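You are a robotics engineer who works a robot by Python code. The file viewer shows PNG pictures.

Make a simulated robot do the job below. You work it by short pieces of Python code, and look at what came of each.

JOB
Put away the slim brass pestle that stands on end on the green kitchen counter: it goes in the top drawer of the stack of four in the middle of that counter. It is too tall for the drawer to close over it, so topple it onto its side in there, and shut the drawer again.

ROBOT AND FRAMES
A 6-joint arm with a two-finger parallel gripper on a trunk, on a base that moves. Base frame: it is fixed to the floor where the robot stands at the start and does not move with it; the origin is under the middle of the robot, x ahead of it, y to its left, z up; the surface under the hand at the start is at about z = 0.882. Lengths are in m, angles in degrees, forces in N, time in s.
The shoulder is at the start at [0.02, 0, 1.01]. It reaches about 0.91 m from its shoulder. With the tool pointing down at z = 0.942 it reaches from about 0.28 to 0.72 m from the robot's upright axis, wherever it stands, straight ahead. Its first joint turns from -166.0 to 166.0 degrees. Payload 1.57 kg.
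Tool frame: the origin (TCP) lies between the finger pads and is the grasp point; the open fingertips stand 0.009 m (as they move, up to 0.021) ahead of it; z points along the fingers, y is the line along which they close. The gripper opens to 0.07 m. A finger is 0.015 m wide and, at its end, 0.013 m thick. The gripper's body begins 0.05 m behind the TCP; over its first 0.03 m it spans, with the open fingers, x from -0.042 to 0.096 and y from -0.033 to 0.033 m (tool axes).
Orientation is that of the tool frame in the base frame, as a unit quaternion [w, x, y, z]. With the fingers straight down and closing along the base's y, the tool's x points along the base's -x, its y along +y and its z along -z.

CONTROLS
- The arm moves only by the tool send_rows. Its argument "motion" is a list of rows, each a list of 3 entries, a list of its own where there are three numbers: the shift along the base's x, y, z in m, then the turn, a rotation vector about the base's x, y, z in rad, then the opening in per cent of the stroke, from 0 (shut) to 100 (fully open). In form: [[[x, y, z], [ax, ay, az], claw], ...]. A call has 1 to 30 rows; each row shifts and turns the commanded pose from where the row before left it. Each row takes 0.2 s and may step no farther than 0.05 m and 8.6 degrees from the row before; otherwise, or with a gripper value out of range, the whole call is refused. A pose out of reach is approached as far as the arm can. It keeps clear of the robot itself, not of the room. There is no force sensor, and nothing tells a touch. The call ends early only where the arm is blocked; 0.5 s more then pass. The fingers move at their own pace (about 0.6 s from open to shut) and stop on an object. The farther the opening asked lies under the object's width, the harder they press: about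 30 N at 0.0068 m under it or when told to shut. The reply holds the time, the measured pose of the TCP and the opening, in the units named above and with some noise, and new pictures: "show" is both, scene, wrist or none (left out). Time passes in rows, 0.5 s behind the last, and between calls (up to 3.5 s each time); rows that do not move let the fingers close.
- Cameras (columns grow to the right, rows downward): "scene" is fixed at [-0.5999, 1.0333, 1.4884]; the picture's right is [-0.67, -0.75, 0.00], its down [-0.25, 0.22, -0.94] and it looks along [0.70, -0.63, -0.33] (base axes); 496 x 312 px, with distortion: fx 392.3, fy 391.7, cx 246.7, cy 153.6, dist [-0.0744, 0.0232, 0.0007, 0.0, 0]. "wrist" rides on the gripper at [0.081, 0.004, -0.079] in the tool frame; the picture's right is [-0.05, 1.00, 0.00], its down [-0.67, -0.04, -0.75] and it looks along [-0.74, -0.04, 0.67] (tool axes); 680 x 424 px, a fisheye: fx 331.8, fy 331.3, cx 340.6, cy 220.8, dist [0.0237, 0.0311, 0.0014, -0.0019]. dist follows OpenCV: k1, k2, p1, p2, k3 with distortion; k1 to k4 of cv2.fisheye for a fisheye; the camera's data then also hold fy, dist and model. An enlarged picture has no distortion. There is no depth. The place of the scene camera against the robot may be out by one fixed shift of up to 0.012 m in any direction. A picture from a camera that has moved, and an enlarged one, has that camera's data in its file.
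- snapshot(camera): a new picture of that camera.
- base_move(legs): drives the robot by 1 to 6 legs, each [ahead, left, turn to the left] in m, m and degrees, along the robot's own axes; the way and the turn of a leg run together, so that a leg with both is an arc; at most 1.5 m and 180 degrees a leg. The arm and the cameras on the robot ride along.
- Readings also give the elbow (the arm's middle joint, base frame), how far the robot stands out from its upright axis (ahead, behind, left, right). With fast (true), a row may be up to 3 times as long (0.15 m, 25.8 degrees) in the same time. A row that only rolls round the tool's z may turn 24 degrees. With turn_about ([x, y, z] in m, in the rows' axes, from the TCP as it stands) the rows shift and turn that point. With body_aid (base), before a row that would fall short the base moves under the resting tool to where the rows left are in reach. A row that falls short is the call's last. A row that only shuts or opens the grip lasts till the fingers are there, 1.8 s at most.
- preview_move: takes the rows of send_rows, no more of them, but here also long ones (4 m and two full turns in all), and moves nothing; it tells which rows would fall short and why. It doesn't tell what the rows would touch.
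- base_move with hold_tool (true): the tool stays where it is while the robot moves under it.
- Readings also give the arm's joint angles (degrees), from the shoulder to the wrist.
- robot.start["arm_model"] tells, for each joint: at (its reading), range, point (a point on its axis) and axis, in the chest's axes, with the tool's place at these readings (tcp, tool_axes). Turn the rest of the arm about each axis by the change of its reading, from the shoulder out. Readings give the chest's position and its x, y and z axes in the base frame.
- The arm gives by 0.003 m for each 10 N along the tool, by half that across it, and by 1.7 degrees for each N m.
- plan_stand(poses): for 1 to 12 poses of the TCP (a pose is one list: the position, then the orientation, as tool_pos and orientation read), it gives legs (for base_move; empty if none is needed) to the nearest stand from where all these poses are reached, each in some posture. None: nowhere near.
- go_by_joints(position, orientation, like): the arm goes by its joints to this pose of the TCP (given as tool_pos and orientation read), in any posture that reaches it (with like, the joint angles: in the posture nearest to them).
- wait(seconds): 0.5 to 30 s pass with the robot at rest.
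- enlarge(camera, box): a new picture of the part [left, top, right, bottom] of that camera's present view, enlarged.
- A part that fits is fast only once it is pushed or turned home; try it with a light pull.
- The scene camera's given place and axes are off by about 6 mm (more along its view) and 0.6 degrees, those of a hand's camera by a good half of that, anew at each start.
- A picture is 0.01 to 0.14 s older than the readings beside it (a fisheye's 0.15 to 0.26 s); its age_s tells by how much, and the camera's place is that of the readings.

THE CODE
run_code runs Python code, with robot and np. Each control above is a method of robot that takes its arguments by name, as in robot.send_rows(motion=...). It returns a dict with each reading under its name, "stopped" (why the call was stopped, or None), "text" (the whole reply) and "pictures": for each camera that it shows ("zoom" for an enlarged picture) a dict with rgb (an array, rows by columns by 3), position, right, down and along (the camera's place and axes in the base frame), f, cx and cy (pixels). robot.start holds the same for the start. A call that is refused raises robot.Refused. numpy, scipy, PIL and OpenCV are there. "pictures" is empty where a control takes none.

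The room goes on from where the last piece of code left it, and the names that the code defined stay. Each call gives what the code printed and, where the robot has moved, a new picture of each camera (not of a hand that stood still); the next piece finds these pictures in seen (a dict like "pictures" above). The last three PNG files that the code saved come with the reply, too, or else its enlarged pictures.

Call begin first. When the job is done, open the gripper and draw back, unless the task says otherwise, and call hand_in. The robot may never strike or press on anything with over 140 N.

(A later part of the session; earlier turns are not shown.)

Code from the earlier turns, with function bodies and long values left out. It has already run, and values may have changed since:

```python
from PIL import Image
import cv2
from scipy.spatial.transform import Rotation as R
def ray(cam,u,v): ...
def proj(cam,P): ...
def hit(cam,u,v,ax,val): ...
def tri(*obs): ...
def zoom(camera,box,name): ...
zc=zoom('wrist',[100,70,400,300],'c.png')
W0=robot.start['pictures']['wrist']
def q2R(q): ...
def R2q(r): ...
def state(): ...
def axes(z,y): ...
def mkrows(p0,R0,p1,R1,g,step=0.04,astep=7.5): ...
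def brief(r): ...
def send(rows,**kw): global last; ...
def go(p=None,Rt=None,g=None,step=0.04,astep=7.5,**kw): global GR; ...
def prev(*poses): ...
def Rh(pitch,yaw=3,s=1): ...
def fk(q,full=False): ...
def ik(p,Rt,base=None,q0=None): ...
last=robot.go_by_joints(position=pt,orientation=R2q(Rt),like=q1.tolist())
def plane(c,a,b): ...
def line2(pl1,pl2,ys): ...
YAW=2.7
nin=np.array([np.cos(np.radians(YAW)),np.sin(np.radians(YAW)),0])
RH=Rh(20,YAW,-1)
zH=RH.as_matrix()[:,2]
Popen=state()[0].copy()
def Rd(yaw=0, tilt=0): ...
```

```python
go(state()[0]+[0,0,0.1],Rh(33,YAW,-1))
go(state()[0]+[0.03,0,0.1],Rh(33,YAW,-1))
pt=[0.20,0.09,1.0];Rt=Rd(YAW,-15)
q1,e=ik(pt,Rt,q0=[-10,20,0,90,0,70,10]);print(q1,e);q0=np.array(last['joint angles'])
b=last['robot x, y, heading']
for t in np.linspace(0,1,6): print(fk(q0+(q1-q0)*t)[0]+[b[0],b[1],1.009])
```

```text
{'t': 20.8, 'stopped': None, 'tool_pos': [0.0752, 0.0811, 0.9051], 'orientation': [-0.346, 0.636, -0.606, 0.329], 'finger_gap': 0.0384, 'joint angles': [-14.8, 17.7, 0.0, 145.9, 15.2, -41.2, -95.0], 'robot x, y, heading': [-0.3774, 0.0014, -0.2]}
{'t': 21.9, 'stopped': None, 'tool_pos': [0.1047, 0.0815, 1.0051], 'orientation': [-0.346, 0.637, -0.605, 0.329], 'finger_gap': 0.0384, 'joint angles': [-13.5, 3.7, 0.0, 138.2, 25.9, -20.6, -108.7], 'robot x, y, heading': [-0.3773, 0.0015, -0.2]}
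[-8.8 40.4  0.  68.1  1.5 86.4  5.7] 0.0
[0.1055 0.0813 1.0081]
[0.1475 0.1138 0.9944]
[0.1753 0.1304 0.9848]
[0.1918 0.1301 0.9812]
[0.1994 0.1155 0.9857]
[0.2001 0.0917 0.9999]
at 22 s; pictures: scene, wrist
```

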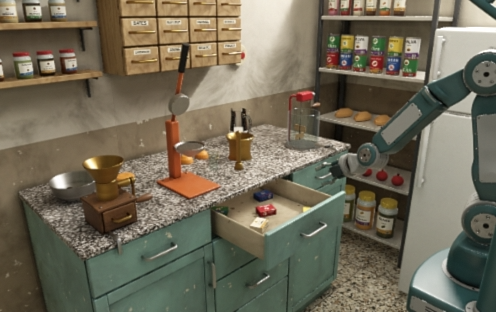

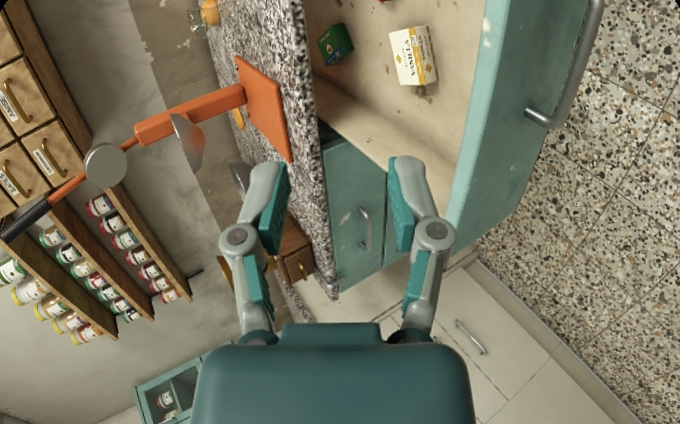

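```python
W5=seen['wrist']
last=robot.go_by_joints(position=pt,orientation=R2q(Rt),like=q1.tolist());brief(last)
go(g=100)
W6=robot.snapshot(camera='wrist')['pictures']['wrist']
Image.fromarray(W6['rgb']).resize((1360,848),Image.LANCZOS).save('a.png')
```

```text
{'t': 25.3, 'stopped': None, 'tool_pos': [0.1997, 0.0893, 1.0012], 'orientation': [-0.131, -0.023, 0.991, -0.003], 'finger_gap': 0.0384, 'joint angles': [-8.6, 40.3, 0.0, 67.7, 1.5, 86.9, 5.5], 'robot x, y, heading': [-0.3773, 0.0015, -0.2]}
{'t': 26.0, 'stopped': None, 'tool_pos': [0.2006, 0.0903, 0.9995], 'orientation': [-0.131, -0.023, 0.991, -0.004], 'finger_gap': 0.0702, 'joint angles': [-8.6, 40.4, 0.0, 67.6, 1.5, 87.0, 5.5], 'robot x, y, heading': [-0.3773, 0.0015, -0.2]}
at 26 s; pictures: scene, wrist, a.png
```

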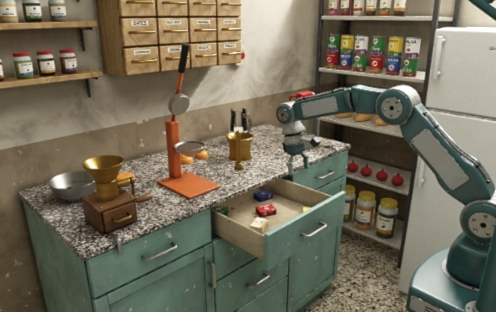

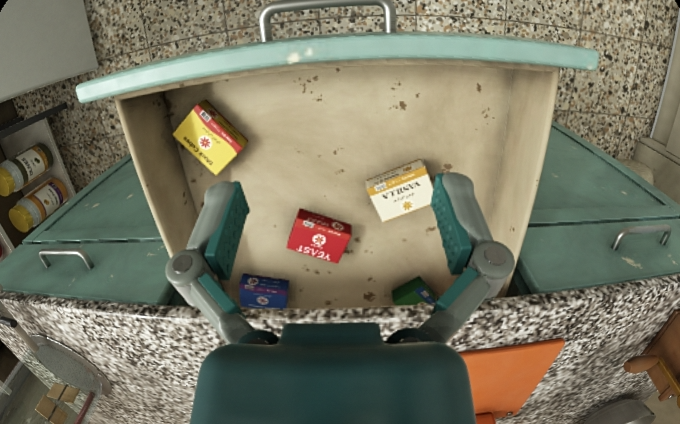

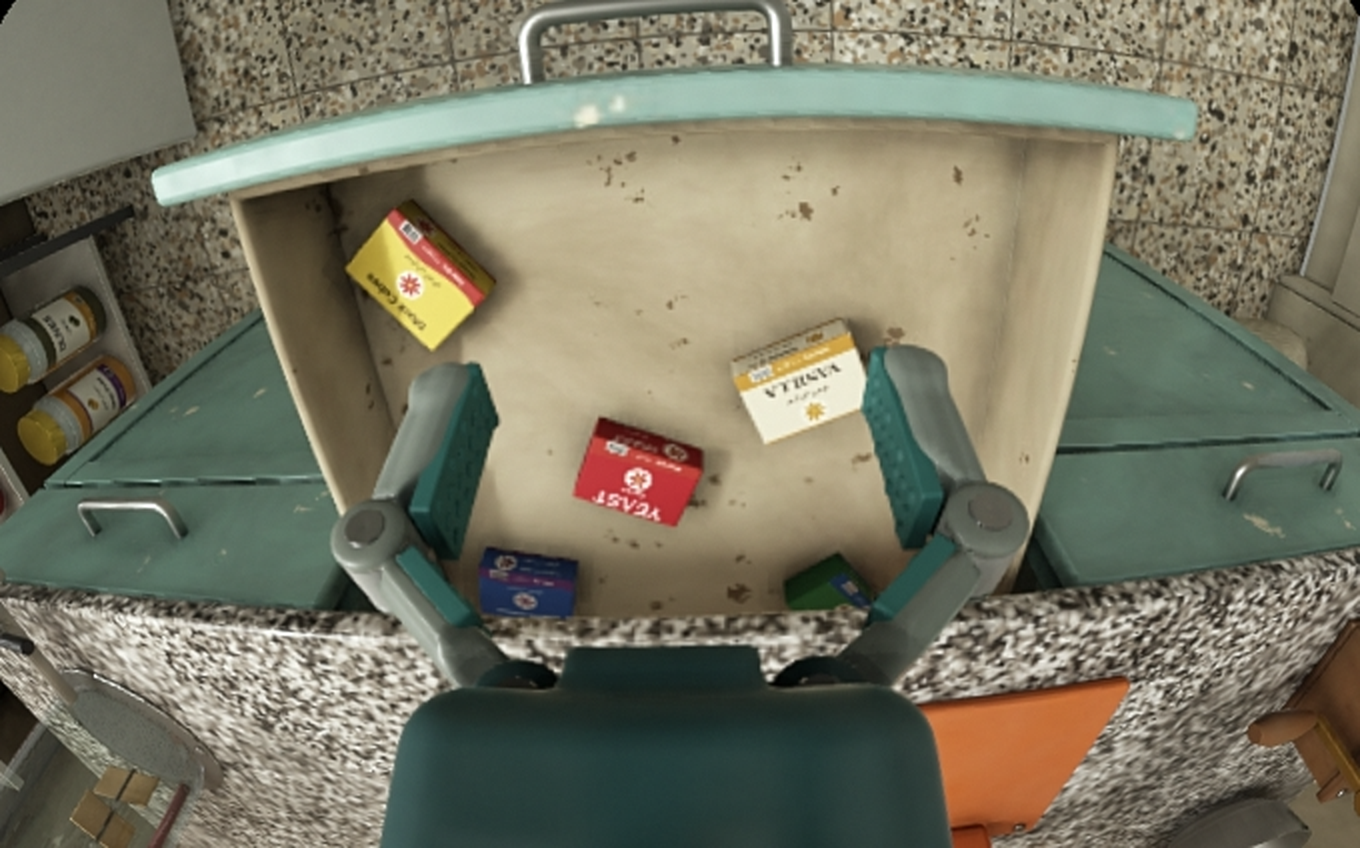

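```python
go([0.20,0.19,0.99],Rd(YAW,-15))
robot.wait(seconds=0.5)
W7=robot.snapshot(camera='wrist')['pictures']['wrist']
Image.fromarray(W7['rgb']).resize((1360,848),Image.LANCZOS).save('a.png')
def ortho(cam,z,x0=0.08,x1=0.48,y0=-0.16,y1=0.34,s=2000):
    xs=np.arange(x1,x0,-1/s);ys=np.arange(y1,y0,-1/s)
    X,Y=np.meshgrid(xs,ys,indexing='ij')
    d=np.stack([X,Y,np.full_like(X,z)],-1)-cam['position']
    c0,c1,c2=d@cam['right'],d@cam['down'],d@cam['along']
    rr=np.hypot(c0,c1);t=np.arctan2(rr,c2);k=cam['dist'];td=t*(1+k[0]*t**2+k[1]*t**4+k[2]*t**6+k[3]*t**8)
    u=cam['cx']+cam['f']*c0/rr*td;v=cam['cy']+cam['fy']*c1/rr*td
    return cv2.remap(cam['rgb'],u.astype('f'),v.astype('f'),cv2.INTER_CUBIC)
for z in np.arange(0.73,0.785,0.004):
    a=ortho(W6,z,0.18,0.26,0.07,0.22).astype(float).mean(2);b_=ortho(W7,z,0.18,0.26,0.07,0.22).astype(float).mean(2)
    a-=cv2.GaussianBlur(a,(0,0),10);b_-=cv2.GaussianBlur(b_,(0,0),10)
    print(round(z,3),round((a*b_).sum()/np.sqrt((a*a).sum()*(b_*b_).sum()),3))
```

```text
{'t': 27.2, 'stopped': None, 'tool_pos': [0.2002, 0.1889, 0.991], 'orientation': [-0.131, -0.023, 0.991, -0.004], 'finger_gap': 0.0702, 'joint angles': [-17.4, 44.9, 0.0, 61.1, 3.7, 88.6, 14.0], 'robot x, y, heading': [-0.3773, 0.0014, -0.2]}
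0.73 0.002
0.734 0.051
0.738 0.202
0.742 0.481
0.746 0.812
0.75 0.936
0.754 0.714
0.758 0.379
0.762 0.162
0.766 0.074
0.77 0.06
0.774 0.083
0.778 0.102
0.782 0.103
at 28 s; pictures: scene, wrist, a.png
```

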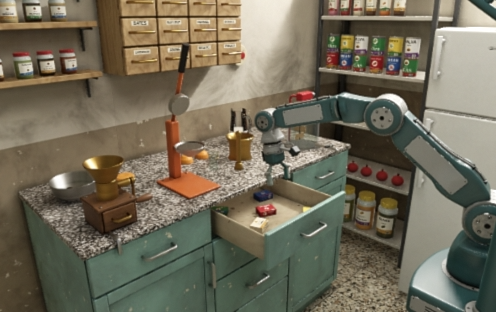

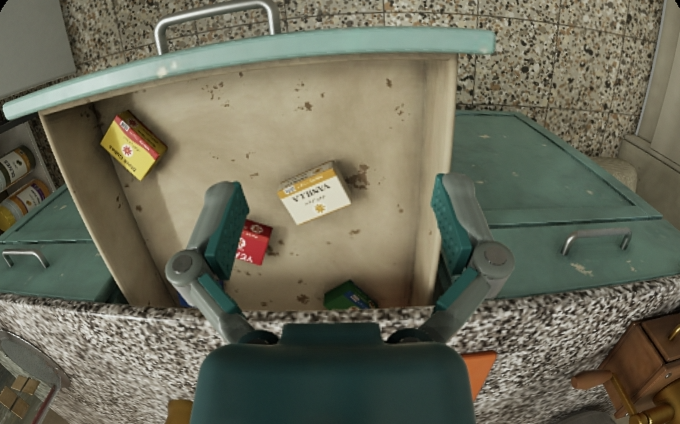

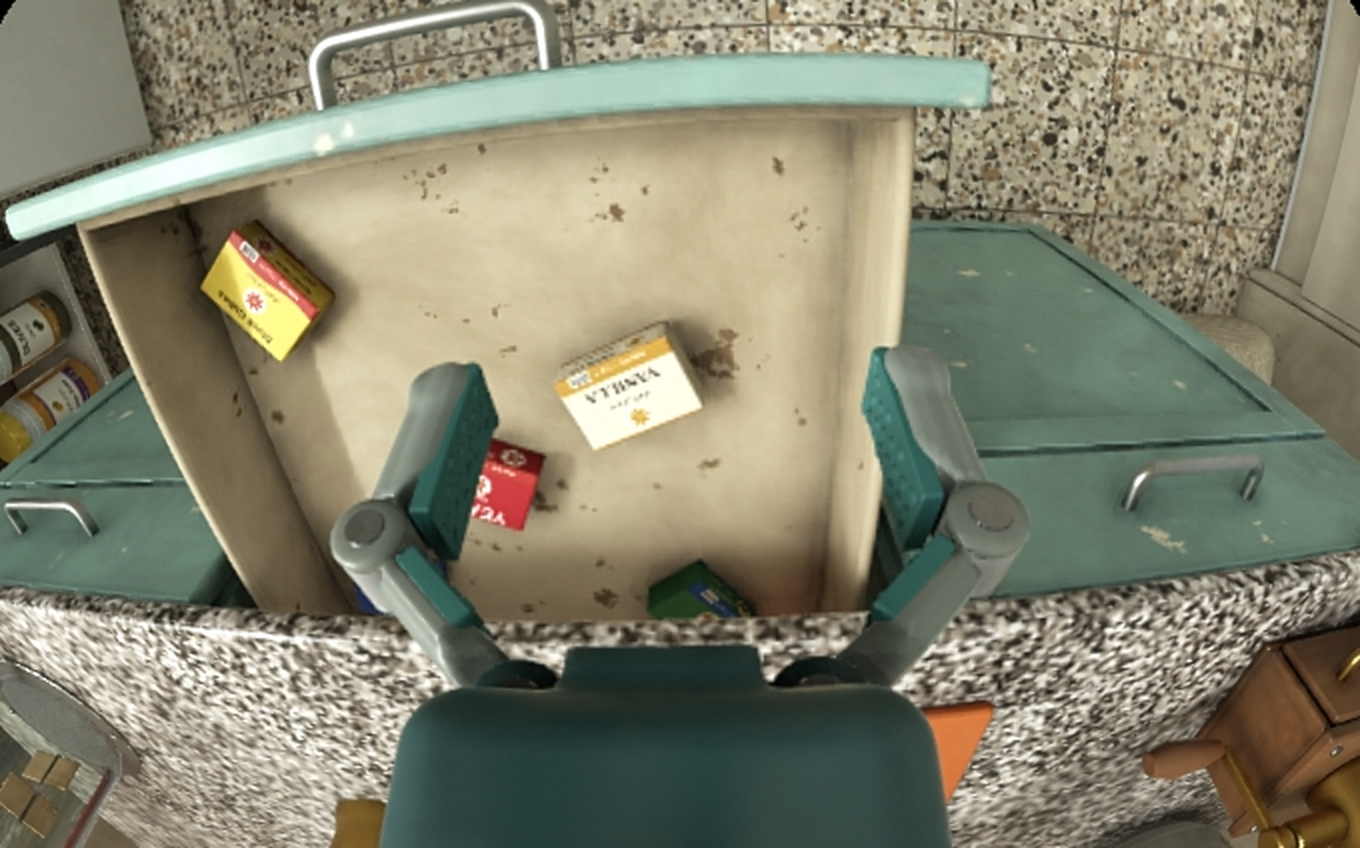

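```python
def grid(im,x0=0.08,x1=0.48,y0=-0.16,y1=0.34,s=2000):
    im=im.copy()
    for x in np.arange(np.ceil(x0/.05)*.05,x1,0.05):
        v=int((x1-x)*s);cv2.line(im,(0,v),(im.shape[1],v),(255,0,255),1);cv2.putText(im,f'{x:.2f}',(2,v-2),0,0.5,(255,0,255),1)
    for y in np.arange(np.ceil(y0/.05)*.05,y1,0.05):
        u=int((y1-y)*s);cv2.line(im,(u,0),(u,im.shape[0]),(255,0,255),1);cv2.putText(im,f'{y:.2f}',(u+2,14),0,0.5,(255,0,255),1)
    return im
Image.fromarray(grid(ortho(W6,0.749))).save('a.png')
Image.fromarray(grid(ortho(W7,0.749))).save('b.png')
print('front top inner L',tri((W6,1193/2,138/2),(W7,990/2,107/2)))
print('front top outer L',tri((W6,1196/2,102/2),(W7,990/2,63/2)))
print('front top inner R',tri((W6,160/2,205/2),(W7,14/2,240/2)))
print('side top L',tri((W6,1116/2,143/2),(W7,913/2,112/2)))
print('floor corner L',tri((W6,1026/2,142/2),(W7,849/2,123/2)))
print('vanilla',tri((W6,765/2,443/2),(W7,596/2,449/2)),tri((W6,732/2,378/2),(W7,555/2,388/2)))
print('yellow',tri((W6,432/2,350/2),(W7,281/2,360/2)),tri((W6,495/2,283/2),(W7,335/2,295/2)))
```

```text
front top inner L (array([0.1527, 0.2945, 0.8571]), [0.0006, 0.0006])
front top outer L (array([0.1377, 0.293 , 0.8561]), [0.0002, 0.0002])
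front top inner R (array([ 0.179 , -0.1443,  0.8502]), [0.0004, 0.0004])
side top L (array([0.161 , 0.275 , 0.8305]), [0.001, 0.001])
floor corner L (array([0.1733, 0.266 , 0.7622]), [0.0005, 0.0005])
vanilla (array([0.3563, 0.1356, 0.7696]), [0.0002, 0.0002]) (array([0.316 , 0.1148, 0.7665]), [0.0009, 0.0009])
yellow (array([ 0.295 , -0.057 ,  0.7666]), [0.0004, 0.0004]) (array([ 0.2631, -0.0198,  0.7465]), [0.0004, 0.0004])
at 28 s; pictures: a.png, b.png
```

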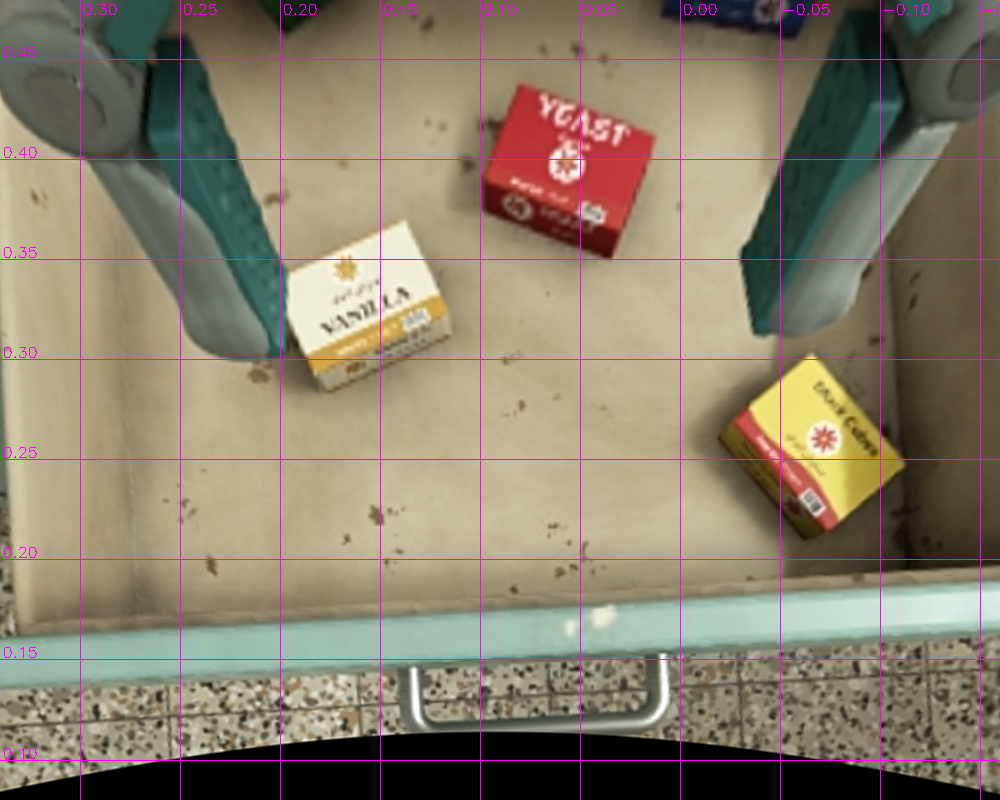

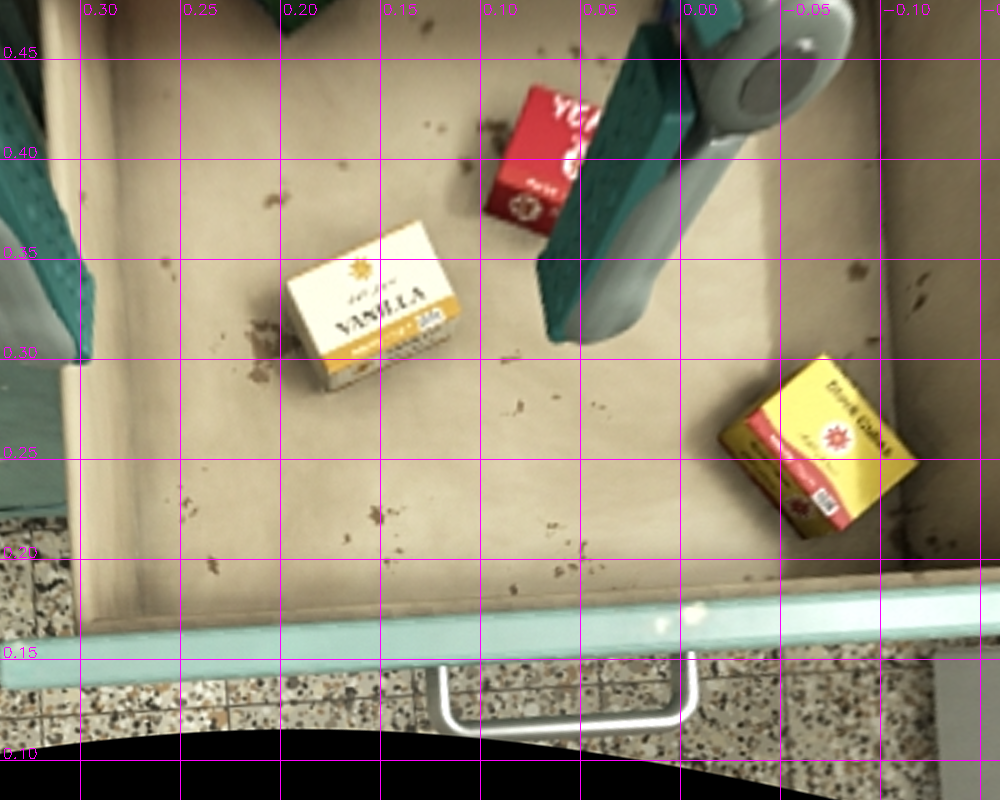

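```python
bq=[-0.16,0,0]
for p,Rt in [([0.56,0.046,1.043],Rd(0,20)),([0.56,0.046,1.09],Rd(0,20)),([0.232,0.04,1.09],Rd(0,20)),([0.232,0.04,0.91],Rd(0,20)),([0.232,0.0,0.91],Rd(0,0))]:
    print(ik(p,Rt,bq))
go([0.21,0.046,1.12],Rd(0,10))
last=robot.base_move(legs=[[0.215,0,0]]);print(last['text'])
```

```text
(array([-4.3, 43.9,  0. , 55.8, -1.8, 60.4,  4.9]), 0.0)
(array([-4.3, 44. ,  0. , 48.2, -1.6, 67.9,  4.6]), 0.0)
(array([ -7.7, -11.3,   0. , 124.1,  -3.6,  47.4,   9.7]), 0.0)
(array([ -7.7,   6.8,   0. , 139.5, -11. ,  14.2,  17.8]), 0.0)
(array([ -0.2,  13. ,   0. , 128. ,  -0.1,  39.1,   0.3]), 0.0)
{'t': 29.1, 'stopped': None, 'tool_pos': [0.21, 0.0454, 1.1212], 'orientation': [0.085, -0.002, 0.996, 0.002], 'finger_gap': 0.0702, 'joint angles': [-4.7, 23.4, 0.0, 75.4, -0.5, 71.3, 4.4], 'robot x, y, heading': [-0.3774, 0.0015, -0.2]}
t: 30.9
tool_pos: [0.424, 0.044, 1.1201]
orientation: [0.085, -0.002, 0.996, 0.001]
finger_gap: 0.0702
joint angles: [-4.8, 23.4, 0.0, 75.4, -0.6, 71.4, 4.5]
elbow: [0.0325, 0.0135, 1.3241]
robot x, y, heading: [-0.1674, 0.0018, -0.3]
stands out: [0.622, 0.373, 0.322, 0.321]
chest position: [-0.1643, 0.0005, 1.0094]
chest axes: [[1.0, -0.0034, -0.0014], [0.0034, 1.0, -0.0009], [0.0014, 0.0009, 1.0]]
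at 31 s; pictures: scene, wrist
```

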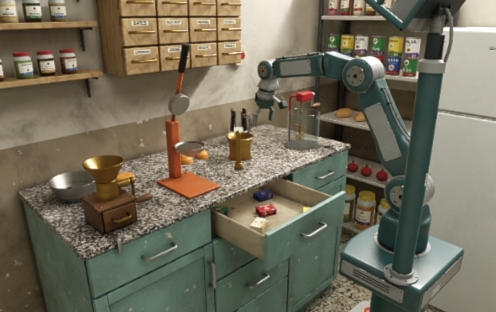

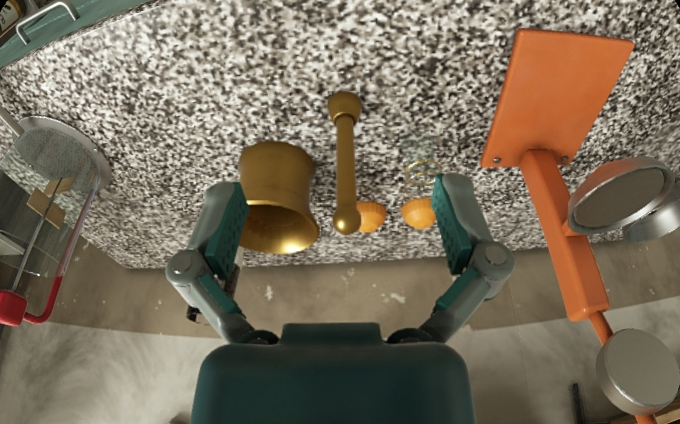

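```python
zp1=zoom('wrist',[265,80,425,245],'a.png')
go([0.50,0.10,1.10],Rd(0,20))
robot.wait(seconds=0.5)
W8=robot.snapshot(camera='wrist')['pictures']['wrist']
a=proj(W8,[0.56,0.046,1.043]);b=proj(W8,[0.56,0.046,0.89]);print(a,b)
c=(a+b)/2
zp2=zoom('wrist',[int(c[0]-105),max(0,int(c[1]-105)),int(c[0]+105),int(c[1]+105)],'b.png')
```

```text
{'t': 32.5, 'stopped': None, 'tool_pos': [0.5008, 0.1003, 1.0997], 'orientation': [0.174, -0.001, 0.985, 0.002], 'finger_gap': 0.0702, 'joint angles': [-9.9, 32.8, 0.0, 65.3, -3.4, 62.1, 10.6], 'robot x, y, heading': [-0.1672, 0.0018, -0.3]}
[250.9985 166.4476] [274.8862  17.0905]
at 33 s; pictures: scene, wrist, a.png, b.png
```

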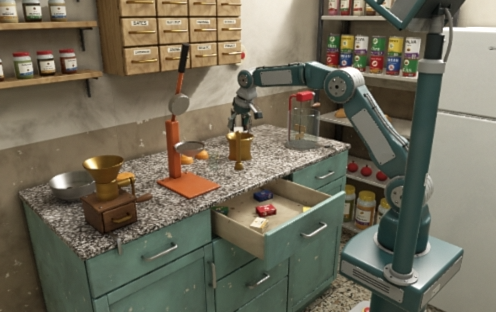

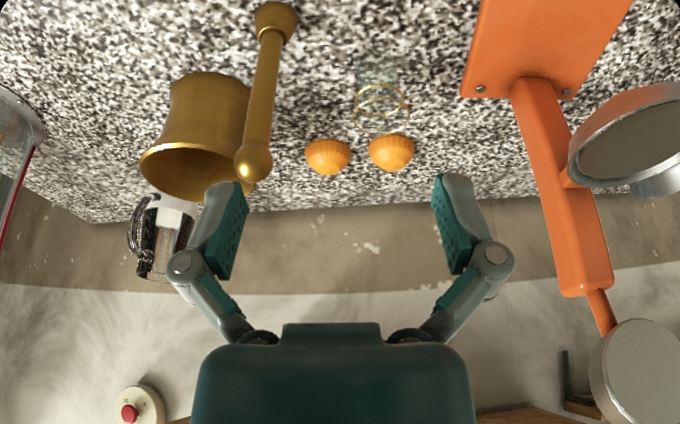

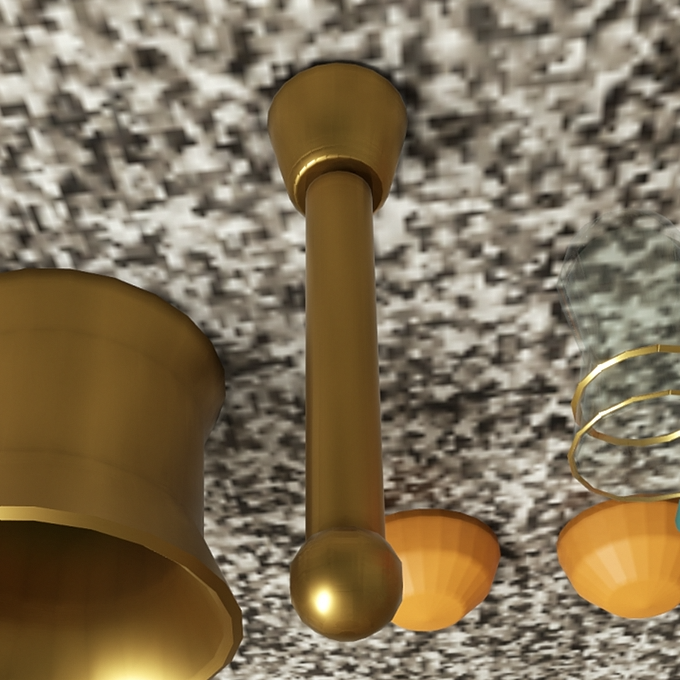

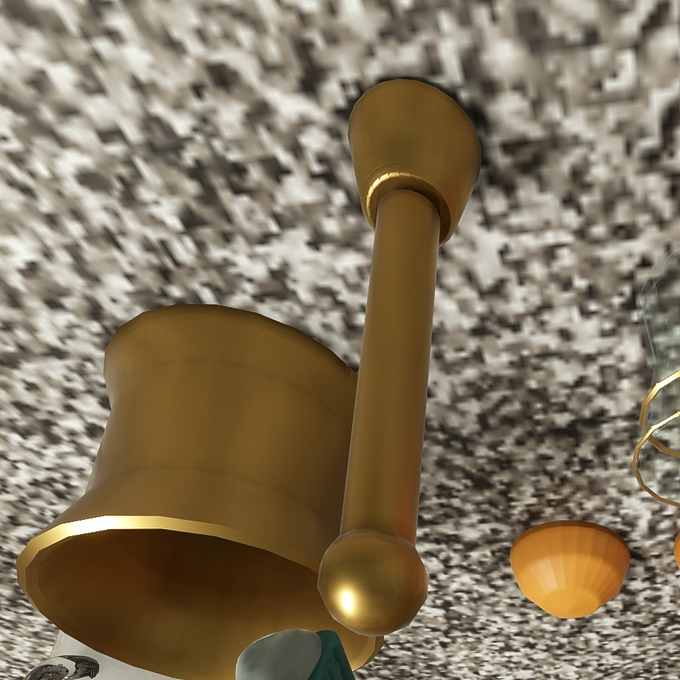

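```python
K,e=tri((zp1,346,585),(zp2,373,581),(zc,273,427));print(K,e)
K2,e=tri((zp1,346,585),(zp2,373,581));print(K2,e)
F,e=tri((zp1,337,120),(zp2,415,142));print(F,e)
def wid(c,a,b,P):
    o,d1=ray(c,*a);_,d2=ray(c,*b);return np.linalg.norm(d1-d2)*np.linalg.norm(P-o)
print('knob',wid(zp1,(290,585),(402,585),K),wid(zp2,(318,581),(428,581),K))
print('foot',wid(zp1,(267,120),(407,120),F),'shaft',wid(zp1,(306,520),(384,520),K-[0,0,0.02]))
# counter height by texture
for z in np.arange(0.872,0.894,0.002):
    a=ortho(W0,z,0.53,0.60,0.10,0.16).astype(float).mean(2);b_=ortho(W8,z,0.53,0.60,0.10,0.16).astype(float).mean(2)
    a-=a.mean();b_-=b_.mean()
    print(round(z,3),round((a*b_).sum()/np.sqrt((a*a).sum()*(b_*b_).sum()),3))
```

```text
[0.5638 0.0448 1.0387] [0.0004, 0.0014, 0.001]
[0.5687 0.0443 1.0353] [0.0004, 0.0004]
[0.566  0.0453 0.8826] [0.0003, 0.0003]
knob 0.024019207255366465 0.02453839086859394
foot 0.03933702245935214 shaft 0.01739559469823048
0.872 0.105
0.874 0.164
0.876 0.222
0.878 0.274
0.88 0.322
0.882 0.36
0.884 0.379
0.886 0.378
0.888 0.363
0.89 0.331
0.892 0.285
0.894 0.228
at 33 s; pictures: none, as the robot has not moved
```

```python
K=np.array([0.565,0.045,1.038]);RP=Rd(0,20);zP=RP.as_matrix()[:,2]
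go(K-0.06*zP,RP,g=75,step=0.03)
go(K-0.035*zP,RP,step=0.015)
robot.wait(seconds=0.5)
zp3=zoom('wrist',[240,40,440,260],'a.png');print(proj(zp3,K))
zs=zoom('scene',[205,105,275,180],'b.png')
```

```text
{'t': 34.3, 'stopped': None, 'tool_pos': [0.5458, 0.0453, 1.0936], 'orientation': [0.174, 0.0, 0.985, -0.001], 'finger_gap': 0.0529, 'joint angles': [-4.3, 40.6, 0.0, 53.0, -1.6, 66.4, 4.6], 'robot x, y, heading': [-0.1672, 0.0018, -0.3]}
{'t': 35.1, 'stopped': None, 'tool_pos': [0.5509, 0.0461, 1.0712], 'orientation': [0.174, 0.0, 0.985, -0.001], 'finger_gap': 0.0529, 'joint angles': [-4.3, 42.1, 0.0, 54.0, -1.7, 63.9, 4.7], 'robot x, y, heading': [-0.1672, 0.0018, -0.3]}
[341.5555 365.8483]
at 36 s; pictures: scene, wrist, a.png, b.png
```

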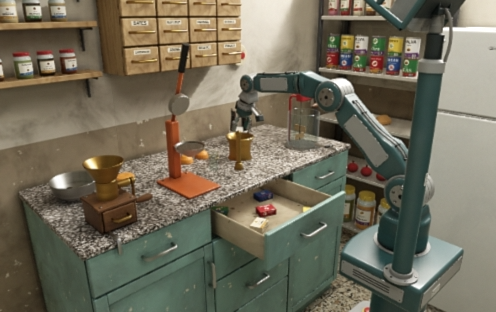

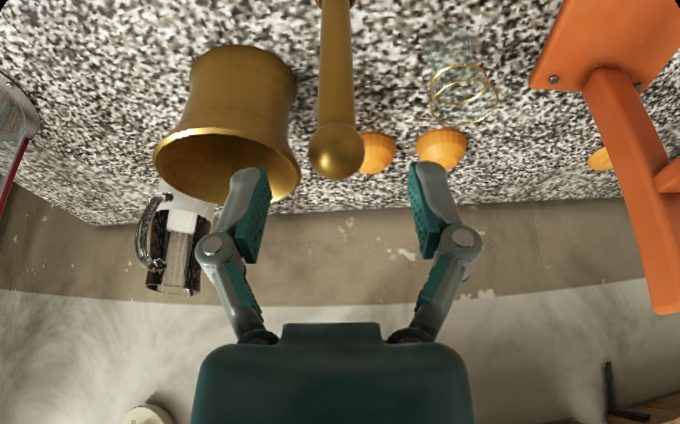

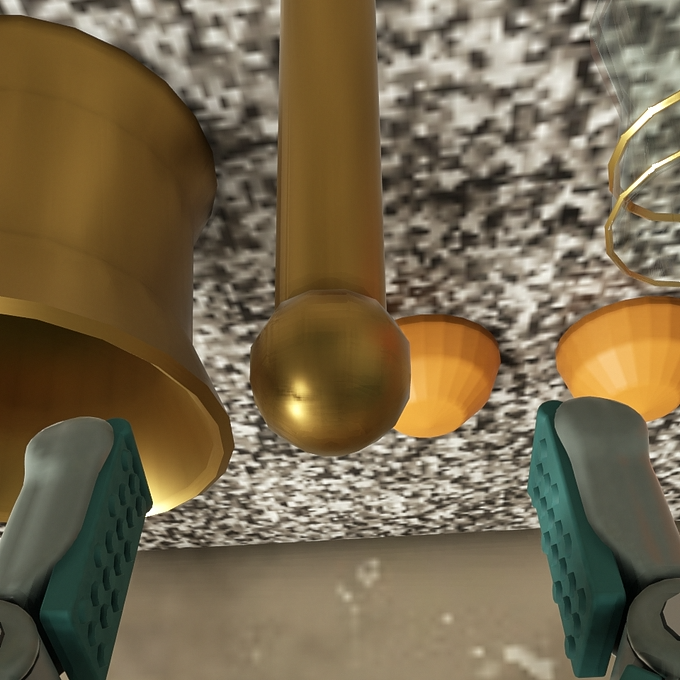

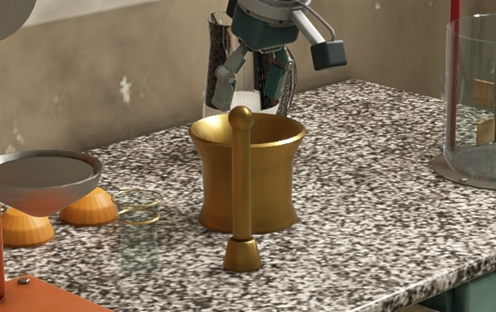

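```python
K3,e=tri((zp1,346,585),(zp2,373,581),(zc,273,427),(zp3,331,373));print(K3,e)
print(tri((zp2,373,581),(zp3,331,373)))
print(tri((zp1,346,585),(zp3,331,373)))
print(tri((zs,240,117),(zp3,331,373)))
print(wid(zp3,(250,373),(411,373),K3),wid(zp1,(290,585),(402,585),K3),wid(zp2,(318,581),(428,581),K3))
p,Rt=state();print('tool frame',Rt.inv().apply(K3-p))
# pad tips as a check on the camera
for uv in [(131,420),(153,508),(538,405),(528,490)]:
    o,d=ray(zp3,*uv);o=Rt.inv().apply(o-p);d=Rt.inv().apply(d)
    y=np.sign(uv[0]-340)*last['finger_gap']/2;print(o+d*(y-o[1])/d[1])
```

```text
[0.5648 0.0442 1.0383] [0.0002, 0.0017, 0.0009, 0.0012]
(array([0.5731, 0.0428, 1.0329]), [0.0007, 0.0007])
(array([0.5657, 0.0438, 1.0382]), [0.0007, 0.0007])
(array([0.5603, 0.0436, 1.0421]), [0.0002, 0.0002])
0.024358130885169926 0.024115827266623764 0.024682879567646625
tool frame [-0.0018 -0.0019  0.0357]
[ 0.0104 -0.0265  0.0096]
[-0.0035 -0.0265  0.0083]
[-0.0001  0.0264  0.0223]
[-0.0156  0.0265  0.0216]
at 36 s; pictures: none, as the robot has not moved
```

```python
K=np.array([0.565,0.0445,1.0383])
go(K-0.002*zP,RP,step=0.01)
robot.wait(seconds=0.5)
zp4=zoom('wrist',[240,90,440,310],'a.png');print(proj(zp4,K))
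zs=zoom('scene',[205,105,275,180],'b.png')
```

```text
{'t': 36.7, 'stopped': None, 'tool_pos': [0.5642, 0.0436, 1.0412], 'orientation': [0.173, 0.001, 0.985, -0.001], 'finger_gap': 0.0529, 'joint angles': [-4.0, 45.3, 0.0, 53.1, -1.6, 61.5, 4.4], 'robot x, y, heading': [-0.1671, 0.0018, -0.3]}
[358.9818 361.7638]
at 37 s; pictures: scene, wrist, a.png, b.png
```

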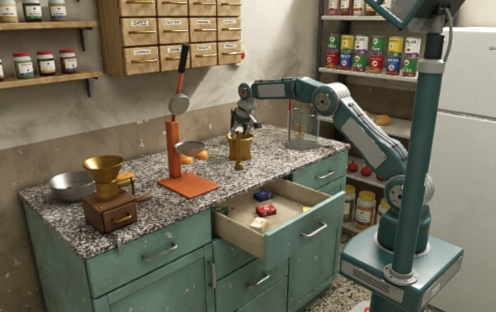

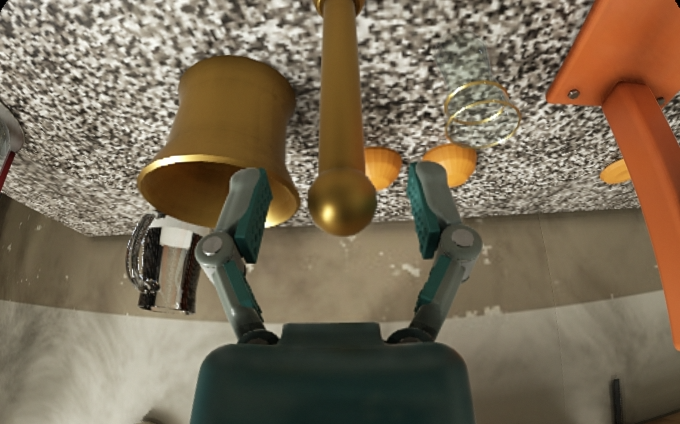

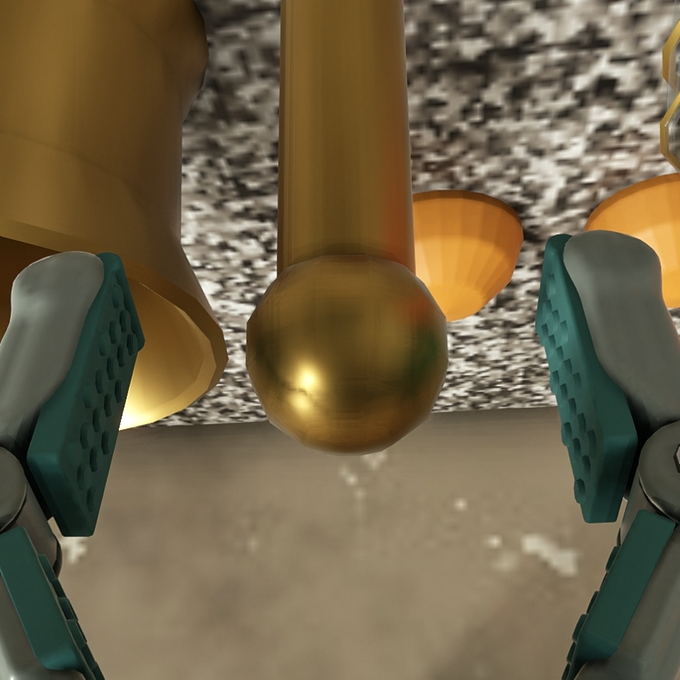

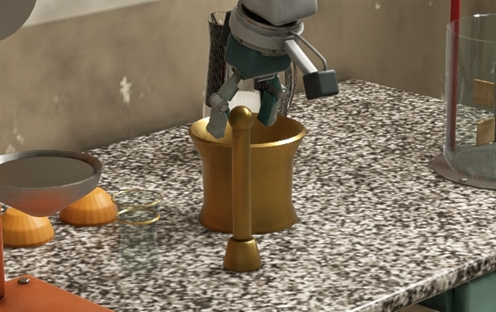

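```python
send([[[0,0.0005,-0.0005],[0,0,0],55],[[0,0,0],[0,0,0],42],[[0,0,0],[0,0,0],33],[[0,0,0],[0,0,0],20],[[0,0,0],[0,0,0],0]]);GR=0
Pg=state()[0].copy()
zp5=zoom('wrist',[240,90,440,310],'a.png')
zs=zoom('scene',[205,105,275,180],'b.png')
```

```text
{'t': 39.2, 'stopped': None, 'tool_pos': [0.5646, 0.0433, 1.0388], 'orientation': [0.174, 0.001, 0.985, 0.001], 'finger_gap': 0.024, 'joint angles': [-3.9, 45.2, 0.0, 53.6, -1.3, 61.1, 4.3], 'robot x, y, heading': [-0.1672, 0.0018, -0.3]}
at 39 s; pictures: scene, wrist, a.png, b.png
```

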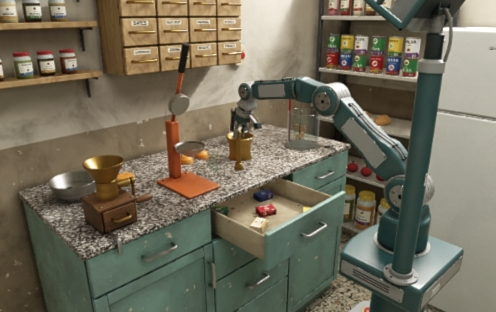

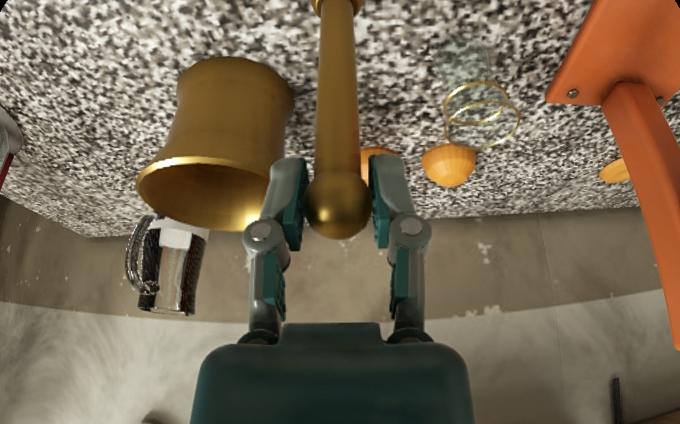

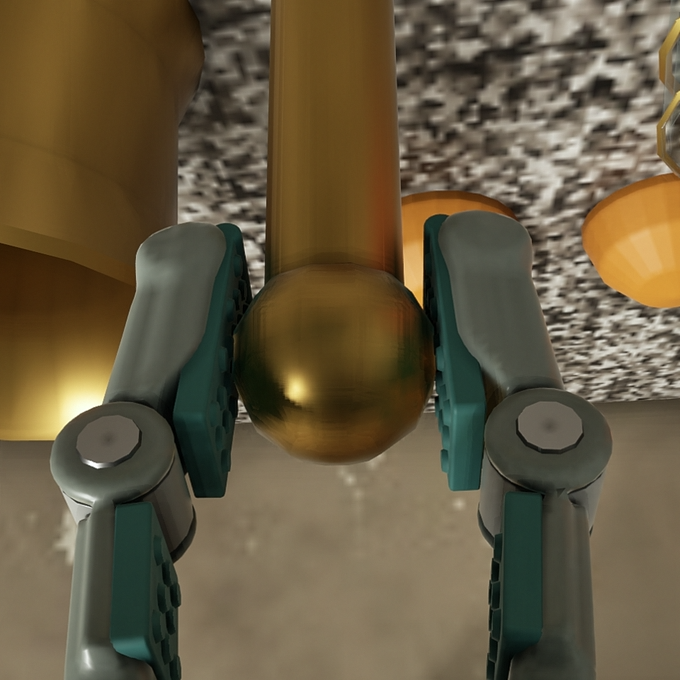

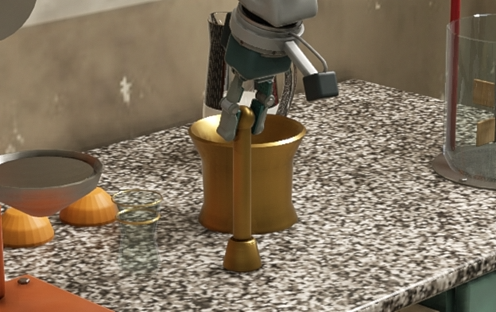

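```python
send([[[0,0,0.005],[0,0,0],0]]*2+[[[0,0,0.01],[0,0,0],0]]*2)
robot.wait(seconds=1)
zp6=zoom('wrist',[240,90,440,310],'a.png')
zs=zoom('scene',[205,105,275,180],'b.png')
```

```text
{'t': 40.5, 'stopped': None, 'tool_pos': [0.5648, 0.044, 1.0704], 'orientation': [0.173, 0.001, 0.985, 0.0], 'finger_gap': 0.024, 'joint angles': [-4.0, 45.6, 0.0, 47.9, -1.3, 66.5, 4.2], 'robot x, y, heading': [-0.1672, 0.0018, -0.3]}
at 41 s; pictures: scene, wrist, a.png, b.png
```

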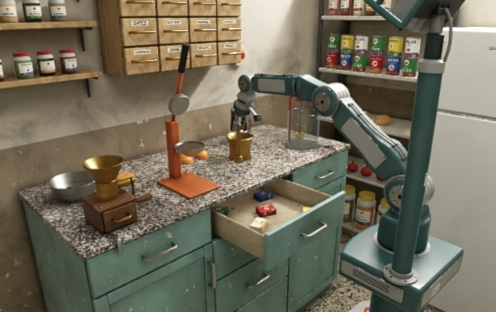

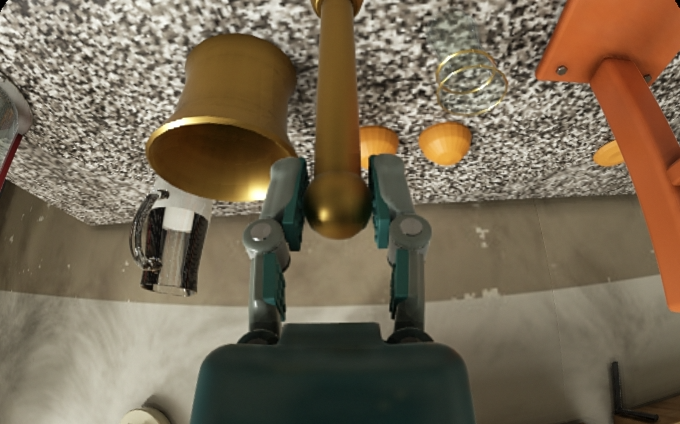

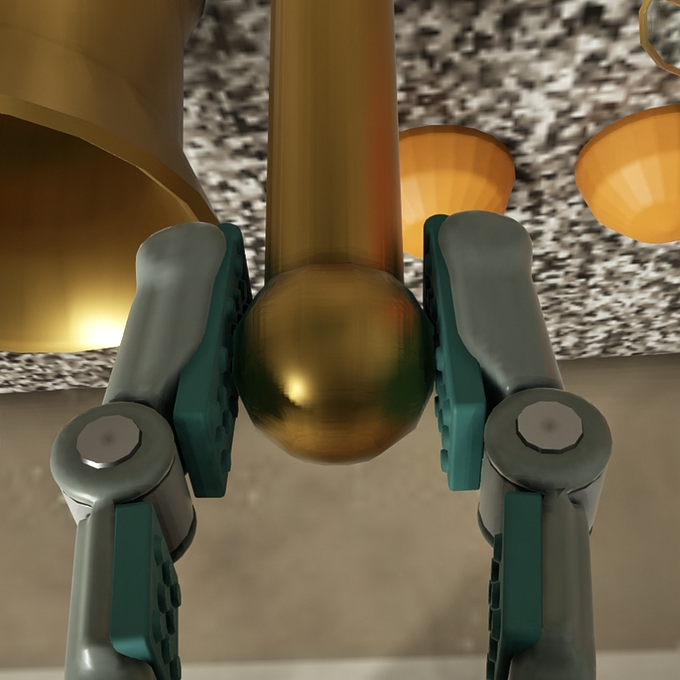

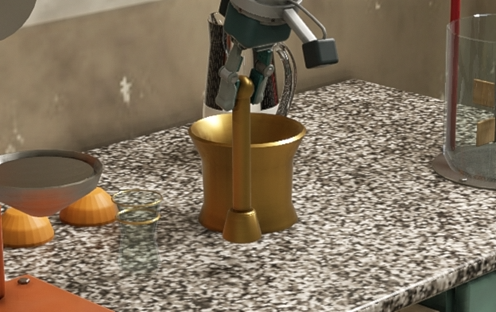

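```python
def smooth(p1,n,Rt=None,g=None):
    p0,R0=state();s=(1-np.cos(np.linspace(0,np.pi,n+1)))/2
    rv=np.zeros(3) if Rt is None else (Rt*R0.inv()).as_rotvec()
    return send([[((np.array(p1)-p0)*d).tolist(),(rv*d).tolist(),GR if g is None else g] for d in np.diff(s)])
smooth([0.233,0.04,1.075],22)
prev(([0.233,0.04,0.90],RP))
smooth([0.233,0.04,0.94],10)
robot.wait(seconds=0.5)
zs=zoom('scene',[235,150,335,250],'b.png')
```

```text
{'t': 46.4, 'stopped': None, 'tool_pos': [0.2326, 0.0388, 1.0742], 'orientation': [0.171, 0.002, 0.985, 0.003], 'finger_gap': 0.0, 'joint angles': [-7.0, -9.9, 0.0, 125.0, -2.7, 45.1, 8.6], 'robot x, y, heading': [-0.1672, 0.0018, -0.3]}
every row is in reach
{'t': 48.7, 'stopped': None, 'tool_pos': [0.2349, 0.0408, 0.9421], 'orientation': [0.171, 0.002, 0.985, 0.003], 'finger_gap': 0.0, 'joint angles': [-7.3, 2.8, 0.0, 136.8, -5.8, 20.7, 12.3], 'robot x, y, heading': [-0.1672, 0.0018, -0.3]}
at 49 s; pictures: scene, wrist, b.png
```

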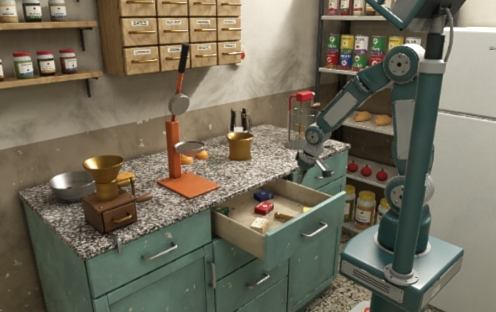

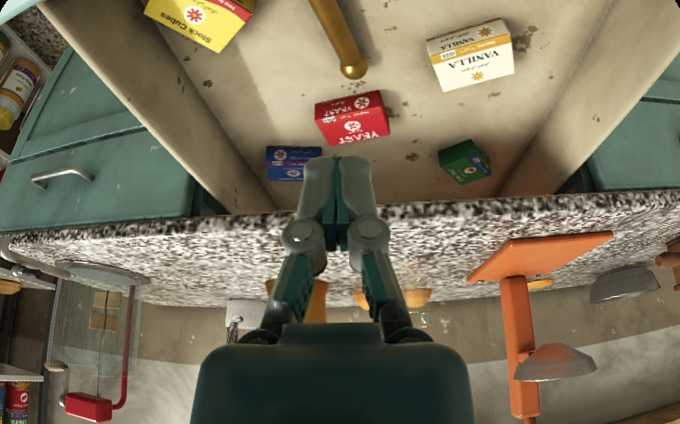

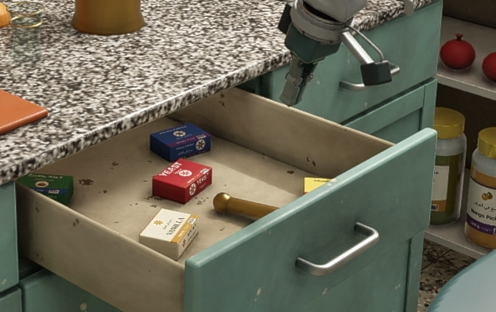

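```python
go([0.22,0.07,1.0],Rd(0,10))
go([0.20,0.09,1.0],Rd(YAW,-15),g=100)
robot.wait(seconds=1)
W9=robot.snapshot(camera='wrist')['pictures']['wrist']
Image.fromarray(W9['rgb']).resize((1360,848),Image.LANCZOS).save('a.png')
Image.fromarray(grid(ortho(W9,0.749,x1=0.55),x1=0.55)).save('b.png')
Image.fromarray(grid(ortho(W6,0.749,x1=0.55),x1=0.55)).save('c.png')
```

```text
{'t': 50.2, 'stopped': None, 'tool_pos': [0.2192, 0.0688, 0.9986], 'orientation': [0.09, -0.003, 0.996, -0.001], 'finger_gap': 0.0, 'joint angles': [-12.0, -1.7, 0.0, 128.8, -3.2, 42.7, 13.6], 'robot x, y, heading': [-0.1672, 0.0018, -0.3]}
{'t': 52.1, 'stopped': None, 'tool_pos': [0.1982, 0.0922, 0.9991], 'orientation': [-0.13, -0.022, 0.991, -0.004], 'finger_gap': 0.07, 'joint angles': [-13.5, 8.5, 0.0, 117.1, 2.8, 69.2, 9.5], 'robot x, y, heading': [-0.1671, 0.0018, -0.3]}
at 53 s; pictures: scene, wrist, a.png, b.png, c.png
```

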